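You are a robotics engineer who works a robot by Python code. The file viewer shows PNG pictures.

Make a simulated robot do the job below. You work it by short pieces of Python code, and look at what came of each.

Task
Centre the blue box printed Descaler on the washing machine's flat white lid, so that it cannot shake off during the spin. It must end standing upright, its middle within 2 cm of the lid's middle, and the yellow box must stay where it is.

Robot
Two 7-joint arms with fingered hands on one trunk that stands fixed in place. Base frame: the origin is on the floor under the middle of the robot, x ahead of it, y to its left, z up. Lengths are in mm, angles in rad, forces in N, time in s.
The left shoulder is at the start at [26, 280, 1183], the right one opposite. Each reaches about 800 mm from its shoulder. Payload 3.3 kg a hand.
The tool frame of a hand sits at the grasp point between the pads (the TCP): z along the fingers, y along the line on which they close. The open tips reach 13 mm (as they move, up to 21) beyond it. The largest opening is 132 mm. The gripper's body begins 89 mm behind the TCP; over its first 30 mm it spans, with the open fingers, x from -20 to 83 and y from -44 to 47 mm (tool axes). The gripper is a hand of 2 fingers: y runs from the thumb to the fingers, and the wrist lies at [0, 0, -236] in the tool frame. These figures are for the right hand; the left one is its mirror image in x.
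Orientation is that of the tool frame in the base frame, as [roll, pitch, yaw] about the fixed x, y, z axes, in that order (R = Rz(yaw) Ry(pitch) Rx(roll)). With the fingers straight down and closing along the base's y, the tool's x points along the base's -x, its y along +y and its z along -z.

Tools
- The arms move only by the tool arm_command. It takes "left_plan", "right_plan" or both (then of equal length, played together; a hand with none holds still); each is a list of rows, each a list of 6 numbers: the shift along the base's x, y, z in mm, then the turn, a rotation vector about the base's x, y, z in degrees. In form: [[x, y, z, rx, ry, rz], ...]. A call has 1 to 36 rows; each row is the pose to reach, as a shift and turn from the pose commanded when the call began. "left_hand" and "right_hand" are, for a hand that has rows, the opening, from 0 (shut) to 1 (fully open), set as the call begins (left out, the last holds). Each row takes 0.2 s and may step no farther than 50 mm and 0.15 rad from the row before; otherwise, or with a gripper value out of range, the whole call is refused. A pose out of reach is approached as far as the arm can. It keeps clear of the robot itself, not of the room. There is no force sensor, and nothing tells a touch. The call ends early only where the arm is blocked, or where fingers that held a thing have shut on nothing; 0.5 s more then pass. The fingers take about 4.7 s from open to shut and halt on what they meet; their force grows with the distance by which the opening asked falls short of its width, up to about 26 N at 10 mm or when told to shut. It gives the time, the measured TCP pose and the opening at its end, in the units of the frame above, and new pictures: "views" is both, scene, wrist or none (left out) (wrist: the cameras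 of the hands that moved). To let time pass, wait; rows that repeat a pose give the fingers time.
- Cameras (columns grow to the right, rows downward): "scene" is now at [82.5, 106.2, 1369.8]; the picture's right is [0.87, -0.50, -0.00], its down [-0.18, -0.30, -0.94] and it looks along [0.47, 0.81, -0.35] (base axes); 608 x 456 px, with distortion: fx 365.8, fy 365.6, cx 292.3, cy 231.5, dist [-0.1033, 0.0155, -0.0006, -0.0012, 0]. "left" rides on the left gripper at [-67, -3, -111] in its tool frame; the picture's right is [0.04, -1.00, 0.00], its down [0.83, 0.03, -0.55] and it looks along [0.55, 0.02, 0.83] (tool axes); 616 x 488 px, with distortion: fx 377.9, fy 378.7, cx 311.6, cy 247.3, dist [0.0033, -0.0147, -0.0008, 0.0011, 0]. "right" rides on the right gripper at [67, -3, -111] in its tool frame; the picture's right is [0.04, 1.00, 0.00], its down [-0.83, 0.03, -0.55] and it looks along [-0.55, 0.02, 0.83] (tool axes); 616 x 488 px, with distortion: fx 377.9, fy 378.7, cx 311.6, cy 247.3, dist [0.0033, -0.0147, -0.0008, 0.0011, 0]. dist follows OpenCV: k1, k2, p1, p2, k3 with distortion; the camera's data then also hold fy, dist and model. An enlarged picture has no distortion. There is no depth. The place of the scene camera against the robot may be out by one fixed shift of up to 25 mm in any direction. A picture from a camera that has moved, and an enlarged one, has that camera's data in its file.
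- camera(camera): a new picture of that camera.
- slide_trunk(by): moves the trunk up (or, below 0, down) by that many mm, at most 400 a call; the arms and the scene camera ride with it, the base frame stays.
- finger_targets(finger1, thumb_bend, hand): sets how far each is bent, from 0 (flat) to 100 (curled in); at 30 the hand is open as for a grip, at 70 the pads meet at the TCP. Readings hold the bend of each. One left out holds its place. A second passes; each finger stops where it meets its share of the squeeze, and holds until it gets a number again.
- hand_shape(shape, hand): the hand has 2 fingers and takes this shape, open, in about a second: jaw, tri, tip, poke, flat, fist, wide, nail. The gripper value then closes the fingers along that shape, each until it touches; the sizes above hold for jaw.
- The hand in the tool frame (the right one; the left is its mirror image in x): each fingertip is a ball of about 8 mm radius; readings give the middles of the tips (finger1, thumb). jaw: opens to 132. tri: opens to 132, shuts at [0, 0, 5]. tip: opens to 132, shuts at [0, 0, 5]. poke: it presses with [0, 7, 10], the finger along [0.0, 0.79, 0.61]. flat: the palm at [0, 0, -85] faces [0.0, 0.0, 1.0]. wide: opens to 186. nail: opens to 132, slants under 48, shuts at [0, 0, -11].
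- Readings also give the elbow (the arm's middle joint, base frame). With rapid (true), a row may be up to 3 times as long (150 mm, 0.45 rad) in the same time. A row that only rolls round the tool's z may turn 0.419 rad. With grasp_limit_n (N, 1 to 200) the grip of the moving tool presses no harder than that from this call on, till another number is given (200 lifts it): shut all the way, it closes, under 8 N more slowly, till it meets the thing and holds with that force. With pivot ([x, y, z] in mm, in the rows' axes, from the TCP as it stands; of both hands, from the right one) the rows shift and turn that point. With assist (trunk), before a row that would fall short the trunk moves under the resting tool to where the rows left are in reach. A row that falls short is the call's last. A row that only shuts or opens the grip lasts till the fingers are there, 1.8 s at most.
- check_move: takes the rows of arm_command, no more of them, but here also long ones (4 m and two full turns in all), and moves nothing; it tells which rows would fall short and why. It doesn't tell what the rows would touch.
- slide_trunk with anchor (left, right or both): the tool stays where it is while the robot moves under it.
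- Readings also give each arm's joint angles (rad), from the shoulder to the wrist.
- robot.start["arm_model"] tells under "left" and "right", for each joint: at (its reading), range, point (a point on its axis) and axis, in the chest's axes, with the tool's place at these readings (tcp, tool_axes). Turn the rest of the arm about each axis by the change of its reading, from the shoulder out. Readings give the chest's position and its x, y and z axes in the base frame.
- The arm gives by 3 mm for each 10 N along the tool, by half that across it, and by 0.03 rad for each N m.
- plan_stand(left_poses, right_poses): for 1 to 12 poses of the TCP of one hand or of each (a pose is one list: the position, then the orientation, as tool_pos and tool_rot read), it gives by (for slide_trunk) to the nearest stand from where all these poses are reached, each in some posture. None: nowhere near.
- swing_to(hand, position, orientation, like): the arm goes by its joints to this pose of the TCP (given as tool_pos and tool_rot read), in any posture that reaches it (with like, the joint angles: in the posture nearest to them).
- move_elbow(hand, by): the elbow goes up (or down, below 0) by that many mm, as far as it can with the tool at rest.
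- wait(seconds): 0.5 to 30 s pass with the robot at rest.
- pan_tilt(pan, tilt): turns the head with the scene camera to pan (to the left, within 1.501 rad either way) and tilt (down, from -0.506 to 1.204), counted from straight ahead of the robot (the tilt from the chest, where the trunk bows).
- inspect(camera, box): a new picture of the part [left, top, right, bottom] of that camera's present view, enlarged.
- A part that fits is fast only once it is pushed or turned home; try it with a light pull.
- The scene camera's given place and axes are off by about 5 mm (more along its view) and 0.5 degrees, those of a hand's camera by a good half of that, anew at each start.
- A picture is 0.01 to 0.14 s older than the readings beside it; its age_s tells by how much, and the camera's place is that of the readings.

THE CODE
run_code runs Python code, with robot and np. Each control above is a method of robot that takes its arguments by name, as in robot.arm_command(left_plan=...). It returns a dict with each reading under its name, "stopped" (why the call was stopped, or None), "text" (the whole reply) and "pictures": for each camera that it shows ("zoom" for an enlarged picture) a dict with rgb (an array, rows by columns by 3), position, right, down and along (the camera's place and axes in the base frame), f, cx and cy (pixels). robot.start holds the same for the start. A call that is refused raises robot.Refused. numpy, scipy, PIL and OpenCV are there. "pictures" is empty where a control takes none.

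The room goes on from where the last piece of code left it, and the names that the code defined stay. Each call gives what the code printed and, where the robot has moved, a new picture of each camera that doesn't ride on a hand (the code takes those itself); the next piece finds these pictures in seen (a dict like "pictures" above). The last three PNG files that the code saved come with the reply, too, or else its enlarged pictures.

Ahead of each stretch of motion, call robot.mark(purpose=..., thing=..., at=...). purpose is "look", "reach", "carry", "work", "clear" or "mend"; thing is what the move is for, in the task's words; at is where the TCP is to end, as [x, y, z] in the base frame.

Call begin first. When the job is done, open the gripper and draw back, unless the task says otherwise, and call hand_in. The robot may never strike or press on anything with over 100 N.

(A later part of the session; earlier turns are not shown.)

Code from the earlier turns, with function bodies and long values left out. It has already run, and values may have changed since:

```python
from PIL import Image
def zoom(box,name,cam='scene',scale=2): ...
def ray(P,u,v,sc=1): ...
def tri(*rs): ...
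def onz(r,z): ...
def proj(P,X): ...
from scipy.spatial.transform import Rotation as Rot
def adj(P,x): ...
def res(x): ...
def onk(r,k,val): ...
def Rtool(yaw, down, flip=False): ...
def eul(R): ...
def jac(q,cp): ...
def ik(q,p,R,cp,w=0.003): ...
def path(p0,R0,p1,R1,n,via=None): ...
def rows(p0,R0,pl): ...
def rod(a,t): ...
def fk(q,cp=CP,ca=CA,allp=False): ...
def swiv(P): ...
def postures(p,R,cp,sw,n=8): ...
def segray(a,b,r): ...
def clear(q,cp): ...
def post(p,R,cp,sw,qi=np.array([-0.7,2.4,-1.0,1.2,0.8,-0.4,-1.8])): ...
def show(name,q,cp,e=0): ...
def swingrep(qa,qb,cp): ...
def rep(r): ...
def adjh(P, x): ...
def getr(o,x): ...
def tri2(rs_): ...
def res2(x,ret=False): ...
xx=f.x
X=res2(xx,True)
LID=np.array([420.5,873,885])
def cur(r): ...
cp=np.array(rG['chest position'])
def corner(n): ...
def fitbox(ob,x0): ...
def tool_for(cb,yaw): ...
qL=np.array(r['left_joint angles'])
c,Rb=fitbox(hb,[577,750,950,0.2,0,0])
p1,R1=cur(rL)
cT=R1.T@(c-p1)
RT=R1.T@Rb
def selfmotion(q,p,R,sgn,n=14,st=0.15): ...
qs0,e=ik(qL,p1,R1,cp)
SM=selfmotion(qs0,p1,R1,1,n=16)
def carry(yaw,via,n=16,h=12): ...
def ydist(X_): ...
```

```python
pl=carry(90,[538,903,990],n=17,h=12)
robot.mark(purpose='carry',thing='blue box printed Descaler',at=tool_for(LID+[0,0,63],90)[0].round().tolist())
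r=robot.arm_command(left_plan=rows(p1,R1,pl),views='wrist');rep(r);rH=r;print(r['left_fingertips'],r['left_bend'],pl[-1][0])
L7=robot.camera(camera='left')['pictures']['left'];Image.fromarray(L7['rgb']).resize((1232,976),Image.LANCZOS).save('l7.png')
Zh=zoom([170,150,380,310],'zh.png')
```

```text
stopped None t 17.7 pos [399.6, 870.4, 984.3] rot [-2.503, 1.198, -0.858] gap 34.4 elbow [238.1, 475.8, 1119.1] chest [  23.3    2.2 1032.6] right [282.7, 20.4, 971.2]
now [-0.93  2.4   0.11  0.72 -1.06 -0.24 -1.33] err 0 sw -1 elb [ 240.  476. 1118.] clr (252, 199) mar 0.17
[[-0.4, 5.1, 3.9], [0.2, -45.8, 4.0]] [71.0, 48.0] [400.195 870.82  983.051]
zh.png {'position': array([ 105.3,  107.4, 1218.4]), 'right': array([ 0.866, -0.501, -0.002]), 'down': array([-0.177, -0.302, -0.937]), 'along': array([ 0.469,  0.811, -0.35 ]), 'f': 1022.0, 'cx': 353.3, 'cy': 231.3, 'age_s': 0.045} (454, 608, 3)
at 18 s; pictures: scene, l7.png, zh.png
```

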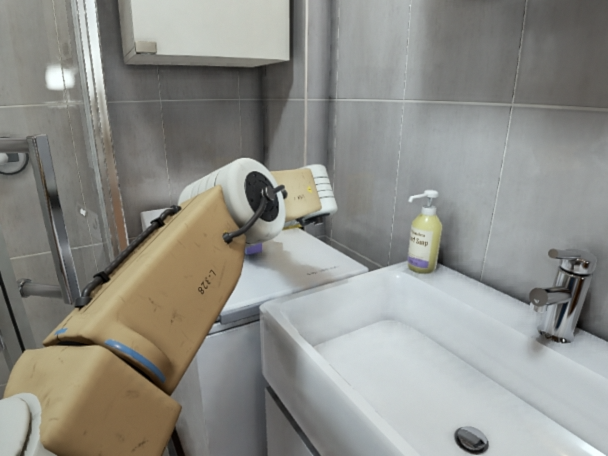

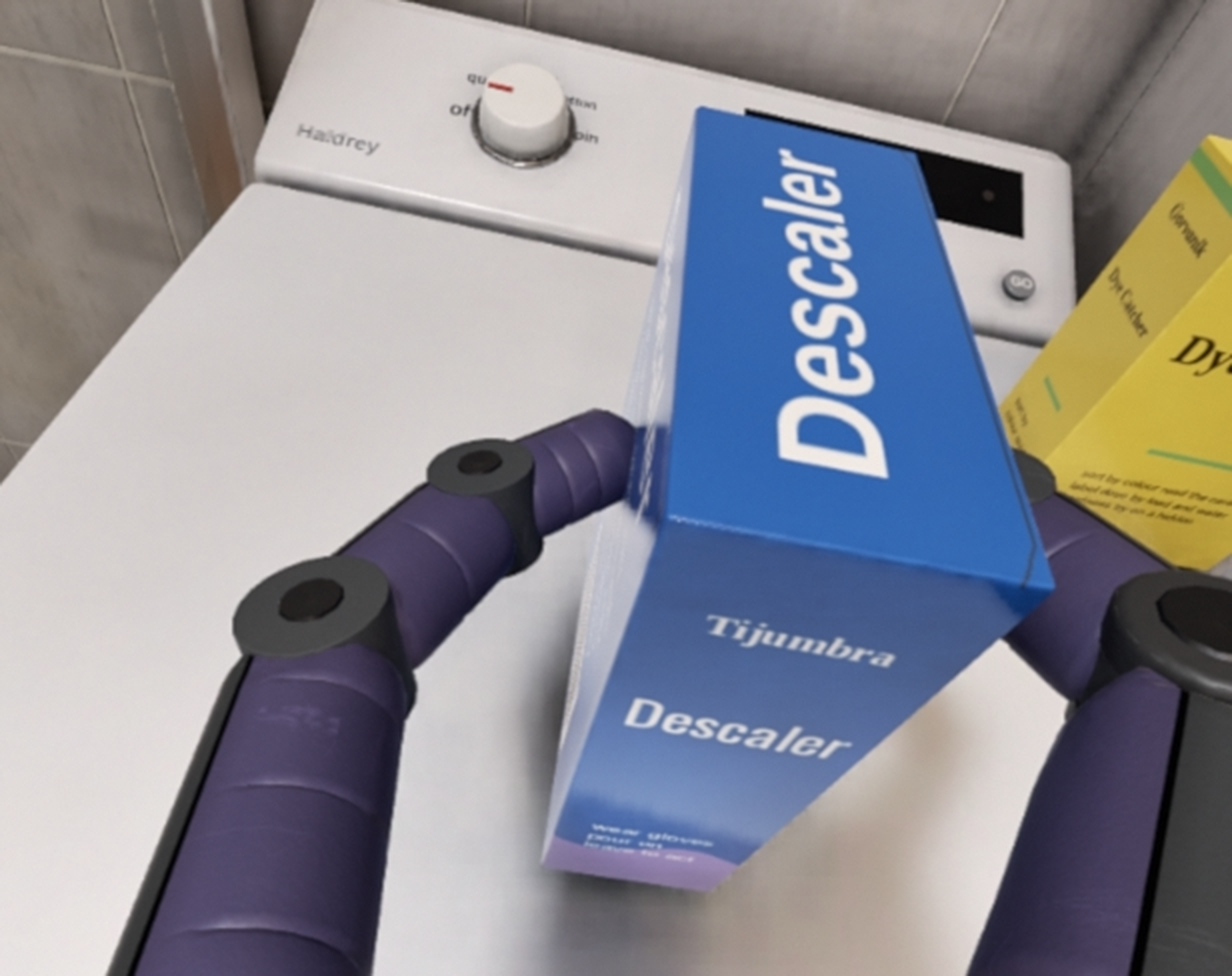

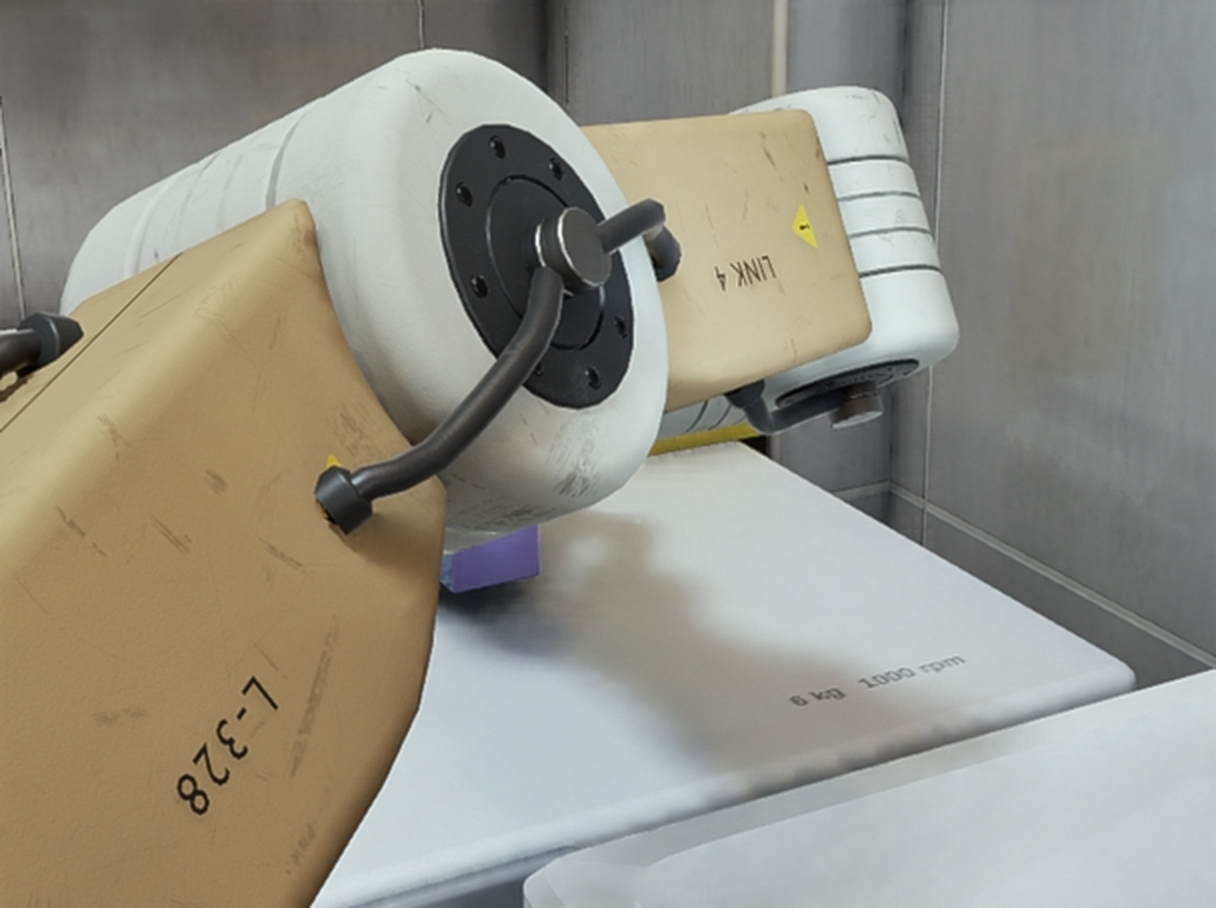

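```python
L7_=adjh(L7,xx[6:])
bk=[onz(ray(L7_,u,v,2),884) for u,v in[(262,184),(650,265),(1035,348)]];lf=[onz(ray(L7_,u,v,2),882) for u,v in[(240,193),(3,482)]]
print('back',bk,'left',lf)
p2,R2=cur(rH);print('box',p2+R2@cT,np.degrees(Rot.from_matrix(R2@RT).as_euler('xyz')))
pD,RD=tool_for([420.5,873,947.0],90)
if abs(bk[1][1]-1089)<10 and abs(lf[1][0]-225)<8:
    r=robot.arm_command(left_plan=rows(p2,R2,path(p2,R2,pD,RD,4)));rep(r);rD=r
    p3,R3=cur(r);print('box',p3+R3@cT,np.degrees(Rot.from_matrix(R3@RT).as_euler('xyz')))
    L8=robot.camera(camera='left')['pictures']['left'];Image.fromarray(L8['rgb']).resize((1232,976),Image.LANCZOS).save('l8.png')
    Zi=zoom([220,225,300,285],'zi.png')
```

```text
back [array([ 238. , 1084.4,  884. ]), array([ 411.8, 1085. ,  884. ]), array([ 598.1, 1083.5,  884. ])] left [array([ 230.9, 1077.3,  882. ]), array([230.9, 910.5, 882. ])]
box [419.903 872.317 961.224] [ 0.024  0.455 89.776]
stopped None t 18.8 pos [400.6, 870.3, 970.3] rot [-2.484, 1.205, -0.829] gap 34.6 elbow [244.7, 477.5, 1109.6] chest [  23.9    3.6 1032.9] right [282.6, 20.0, 971.3]
now [-0.98  2.4   0.12  0.72 -1.06 -0.25 -1.3 ] err 0 sw -2 elb [ 244.  477. 1109.] clr (253, 200) mar 0.17
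box [420.89  872.672 947.254] [-0.004 -0.106 90.422]
zi.png {'position': array([ 105.2,  106.9, 1218.6]), 'right': array([ 0.866, -0.501, -0.002]), 'down': array([-0.176, -0.301, -0.937]), 'along': array([ 0.469,  0.811, -0.349]), 'f': 2750.0, 'cx': 548.2, 'cy': 49.1, 'age_s': 0.029} (454, 608, 3)
at 19 s; pictures: scene, l8.png, zi.png
```

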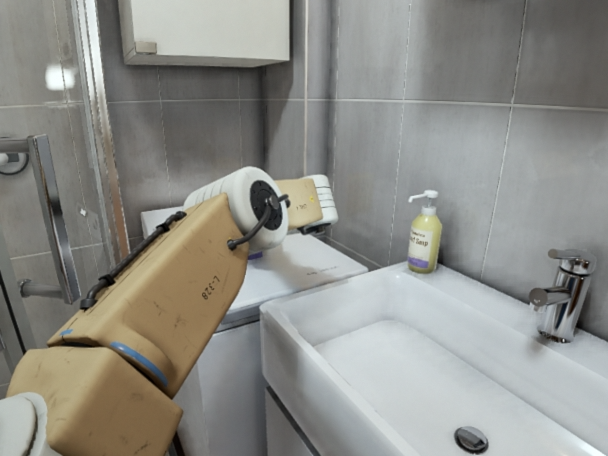

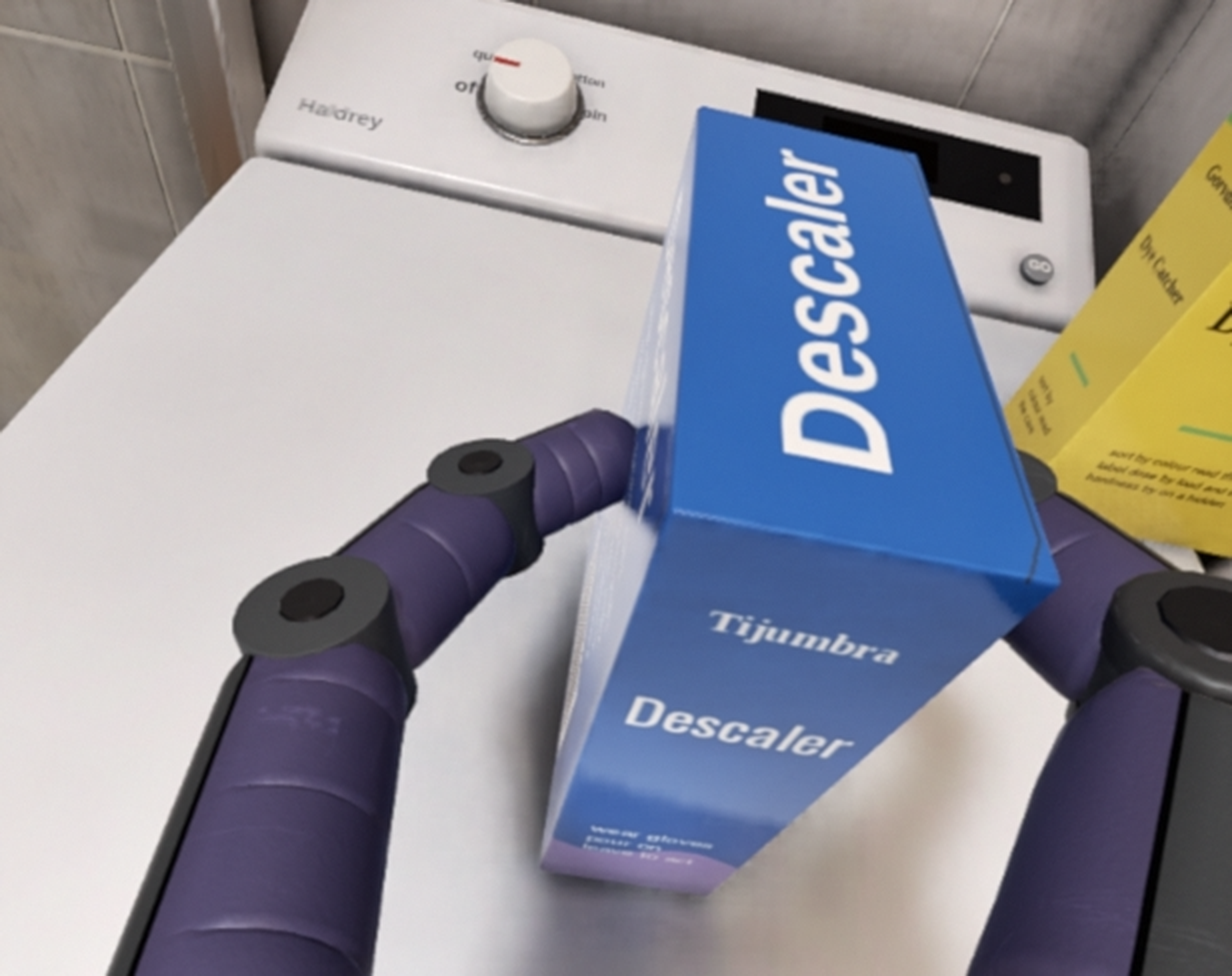

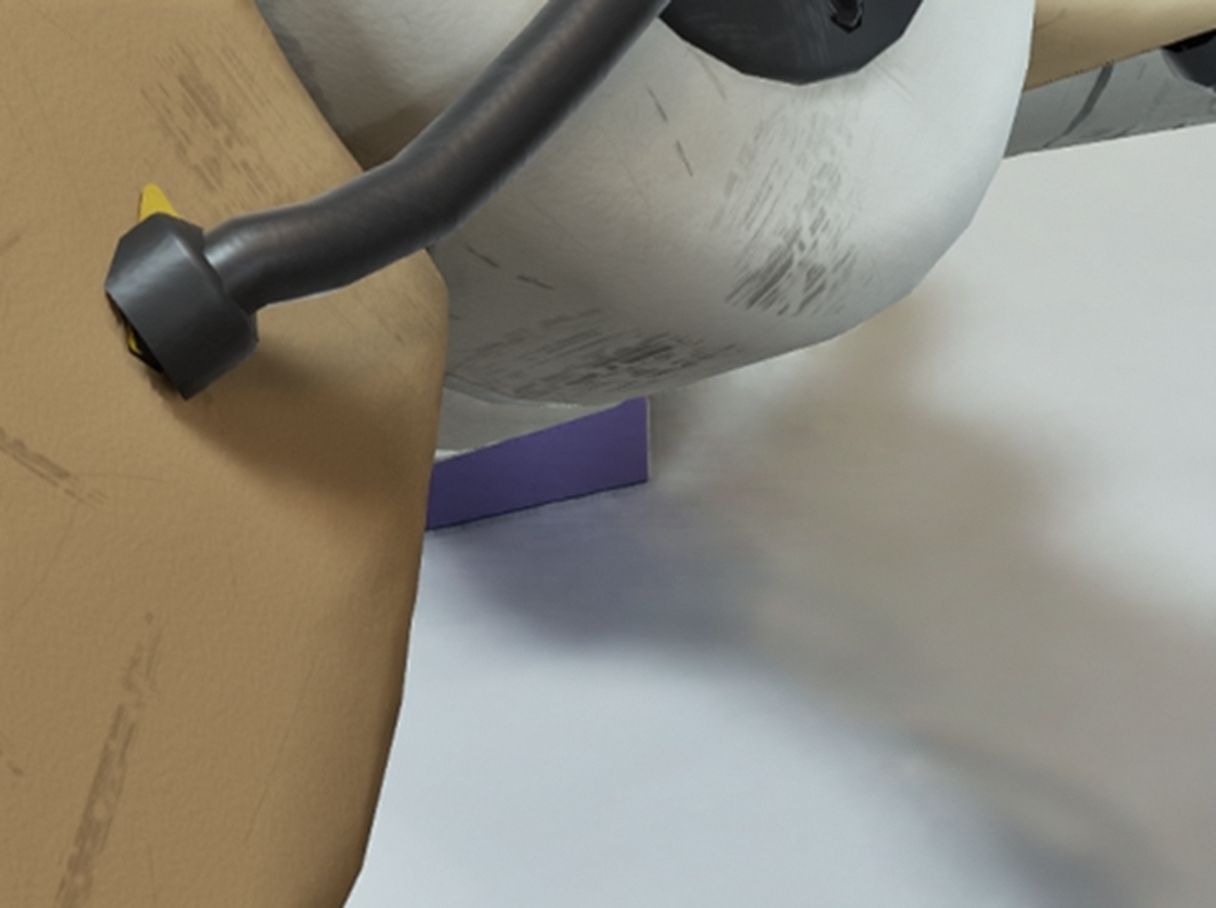

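```python
pE=np.array([412.,775,1045])
robot.mark(purpose='clear',thing='blue box printed Descaler',at=pE.tolist())
r=robot.finger_targets(finger1=30,thumb_bend=30,hand='left');rep(r);rO=r;print(r['left_fingertips'],r['left_bend'])
L9=robot.camera(camera='left')['pictures']['left'];Image.fromarray(L9['rgb']).resize((1232,976),Image.LANCZOS).save('l9.png')
p4,R4=cur(r)
for pE_,RE in [([412,775,1045],Rtool(88,18)),([412,790,1065],Rtool(85,22)),([415,780,1060],Rtool(80,22))]:
    pl=path(p4,R4,np.array(pE_,float),RE,10,via=[412,800,992]);q=np.array(r['left_joint angles']);C=[];D=[]
    for p,R in pl:
        q,e=ik(q,p,R,cp);C.append(clear(q,cp)[1])
        D.append(round(min(np.linalg.norm(np.maximum(0,np.abs(p+R@t-[421,873,948])-[20,45,64])) for t in([0,74,5],[0,-74,5],[0,-72,-25]))-8))
    show(f'{C} {D}\n',q,cp,e);print(robot.check_move(left_plan=rows(p4,R4,pl))['text'][:100])
```

```text
stopped None t 20.8 pos [400.3, 872.6, 967.9] rot [-2.486, 1.202, -0.83] gap 132.2 elbow [242.9, 478.6, 1107.8] chest [  24.     4.  1032.8] right [282.7, 20.4, 971.1]
now [-0.99  2.39  0.12  0.7  -1.05 -0.25 -1.3 ] err 0 sw -3 elb [ 245.  478. 1107.] clr (252, 200) mar 0.16
[[-0.5, 72.6, 5.9], [-0.3, -73.9, 5.3]] [30.0, 31.0]
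[202, 201, 201, 201, 201, 201, 201, 200, 200, 200] [24, 26, 29, 32, 34, 40, 47, 55, 62, 67]
 [-0.59  2.52  0.1   1.19 -1.3  -0.31 -1.4 ] err 0.0 sw 15 elb [ 214.  449. 1197.] clr (259, 200) mar 0.04
every row is in reach
left fingertips at the last pose, as now bent (base frame): [[339.0, 782.0, 10
[201, 200, 199, 197, 196, 195, 192, 190, 189, 188] [24, 26, 29, 32, 34, 40, 48, 56, 65, 71]
 [-0.5   2.5   0.07  1.12 -1.21 -0.22 -1.58] err 0.0 sw 17 elb [ 197.  455. 1208.] clr (245, 188) mar 0.07
every row is in reach
left fingertips at the last pose, as now bent (base frame): [[339.0, 801.0, 10
[200, 198, 195, 191, 186, 181, 175, 171, 168, 166] [24, 26, 29, 32, 36, 44, 54, 62, 67, 72]
 [-0.4   2.46  0.04  1.29 -1.17 -0.29 -1.58] err 0.0 sw 23 elb [ 174.  464. 1218.] clr (223, 166) mar 0.1
every row is in reach
left fingertips at the last pose, as now bent (base frame): [[344.0, 797.0, 10
at 21 s; pictures: scene, l9.png
```

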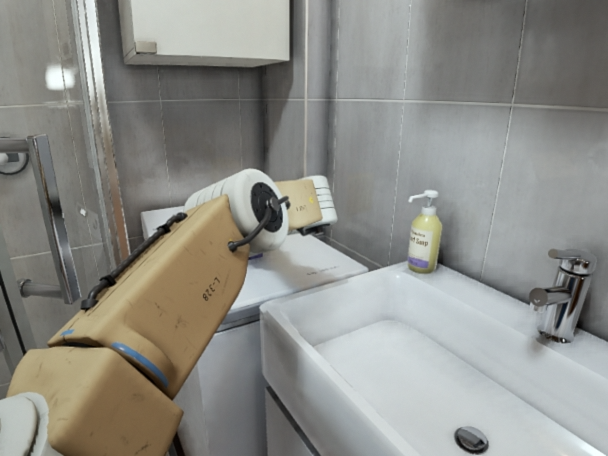

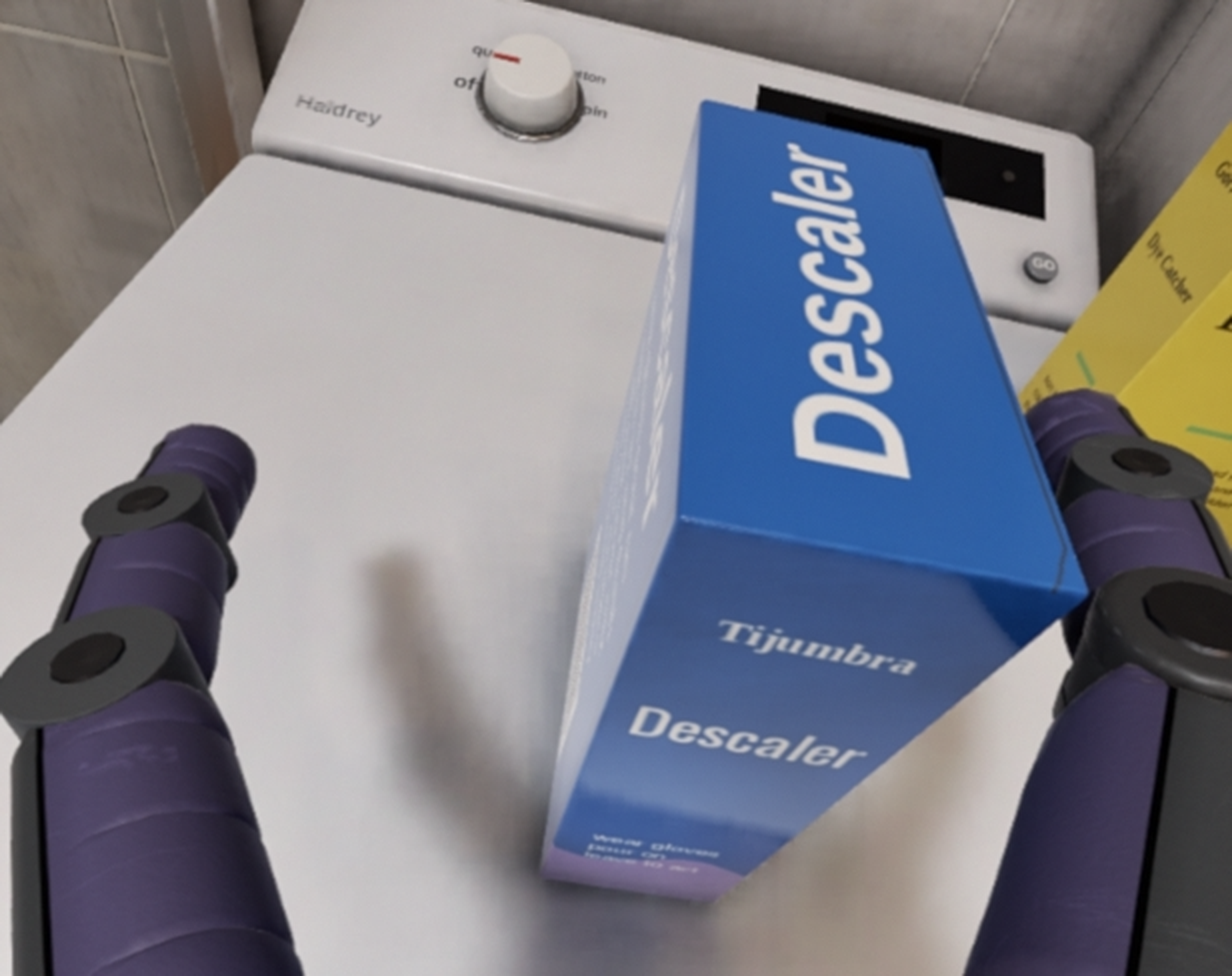

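```python
pE=np.array([415.,765,1075]);RE=Rtool(79,22)
pl=path(p4,R4,pE,RE,10,via=[412,795,995]);rw=rows(p4,R4,pl)
c_=robot.check_move(left_plan=rw);print(c_['text'])
if 'every row is in reach' in c_['text']:
    robot.mark(purpose='clear',thing='blue box printed Descaler',at=pE.tolist())
    r=robot.arm_command(left_plan=rw,left_hand=1.0);rep(r);rE=r
    L10=robot.camera(camera='left')['pictures']['left'];Image.fromarray(L10['rgb']).resize((1232,976),Image.LANCZOS).save('l10.png')
    Zj=zoom([170,150,380,310],'zj.png')
```

```text
every row is in reach
left fingertips at the last pose, as now bent (base frame): [[344.0, 783.0, 1073.0], [488.0, 754.0, 1073.0]]
stopped None t 24.0 pos [415.5, 763.0, 1075.7] rot [3.138, 1.192, -1.771] gap 131.2 elbow [162.1, 460.8, 1226.9] chest [  23.6    3.6 1032.8] right [282.7, 20.3, 971.1]
now [-0.33  2.47  0.08  1.35 -1.23 -0.31 -1.58] err 0 sw 27 elb [ 161.  462. 1228.] clr (214, 159) mar 0.1
zj.png {'position': array([ 104.8,  106.8, 1218.5]), 'right': array([ 0.866, -0.501, -0.002]), 'down': array([-0.176, -0.301, -0.937]), 'along': array([ 0.469,  0.811, -0.349]), 'f': 1022.0, 'cx': 353.3, 'cy': 231.3, 'age_s': 0.052} (454, 608, 3)
at 24 s; pictures: scene, l10.png, zj.png
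```

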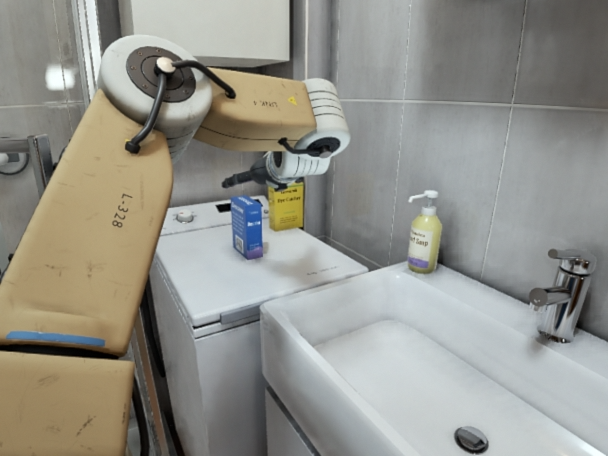

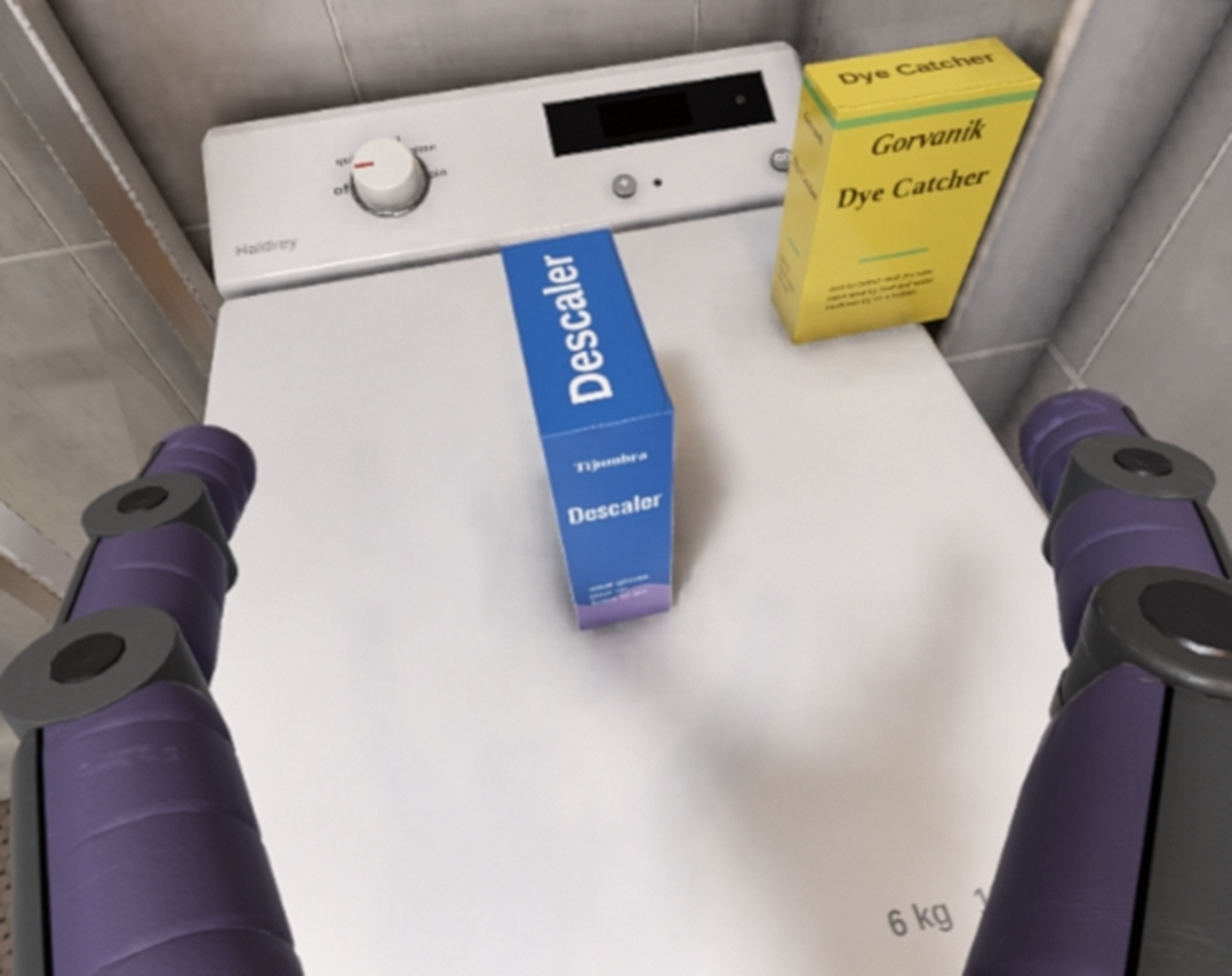

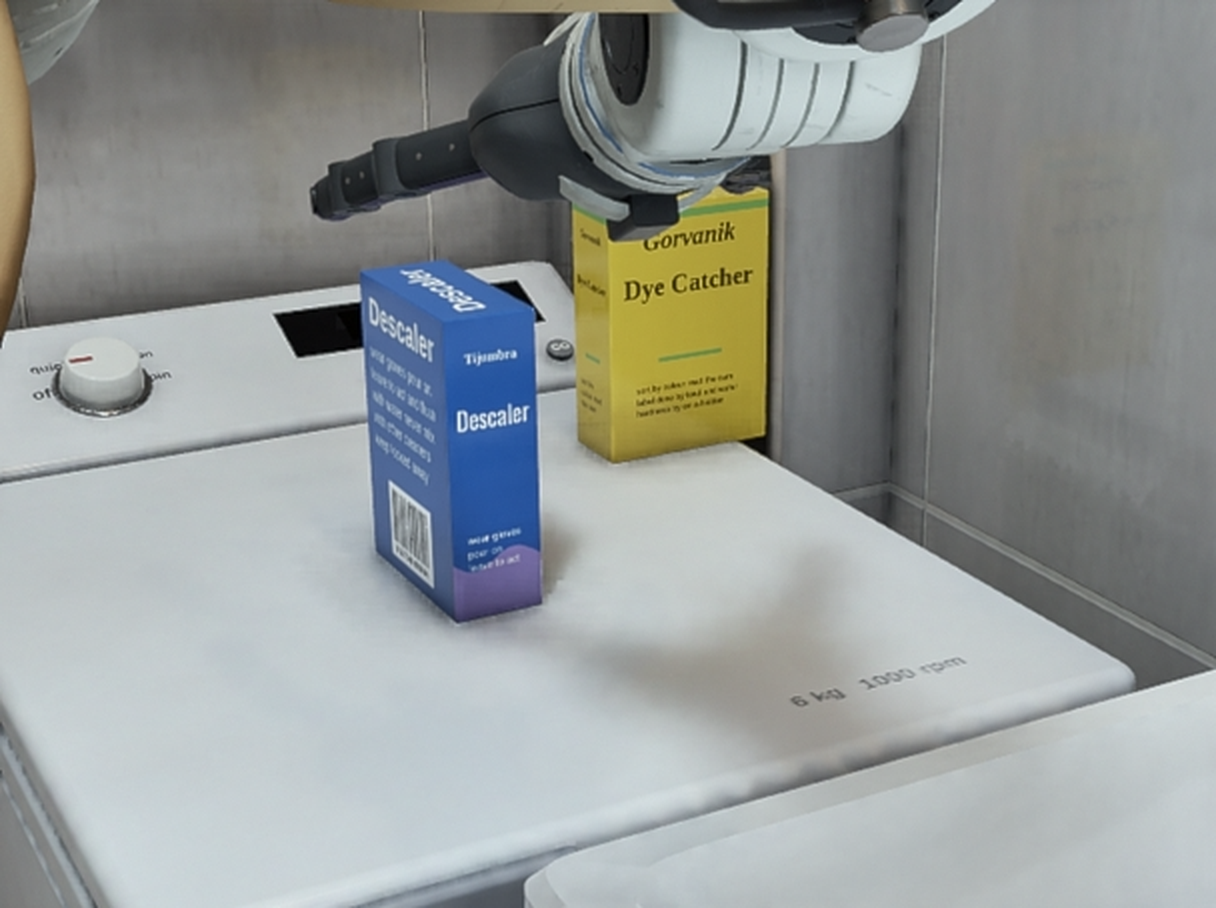

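```python
La=adjh(L10,xx[6:]);Zj_=adj(Zj,xx[:6])
cf,_=fitbox([('tNL',La,541,437,1),('tNR',La,675,411,1),('tFL',La,501,247,1),('tFR',La,609,229,1),('bNL',La,580,631,1),('bNR',La,671,611,1)],[420,870,950,0,0,1.57])
f_=lambda P,u,v,z=884:onz(ray(P,u,v,2),z)
print('back',f_(La,235,298),f_(La,780,206),'left',f_(La,205,415,881),'right',f_(La,935,345,882),f_(La,1035,510,882),'six',f_(La,897,923),X['six'])
print('yellow',f_(La,796,344,884.5),'was',X['yb'])
print('scene: box mid',(f_(Zj_,376,550)+f_(Zj_,541,603))/2,'back',f_(Zj_,200,451),'right',f_(Zj_,950,565),'front right',f_(Zj_,1130,668,882),'left',f_(Zj_,60,800,880))
print('offset',cf[:2]-LID[:2])
```

```text
box [420.9 871.1 947.9] [ 0.2  0.9 90.4] res 0.17
back [ 238.4 1086.4  884. ] [ 578.9 1083.7  884. ] left [228.  996.7 881. ] right [619.2 946.2 882. ] [616.  836.7 882. ] six [486.  695.7 884. ] [483.438 697.437 884.393]
yellow [546.5 963.7 884.5] was [542.893 966.987 884.338]
scene: box mid [418.9 873.4 884. ] back [ 369.7 1086.8  884. ] right [611.4 776.  884. ] front right [614.1 660.  882. ] left [224.7 767.8 880. ]
offset [ 0.442 -1.858]
at 24 s; pictures: none, as the robot has not moved
```

Request:
hand_in()

```text
Handed in.
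```

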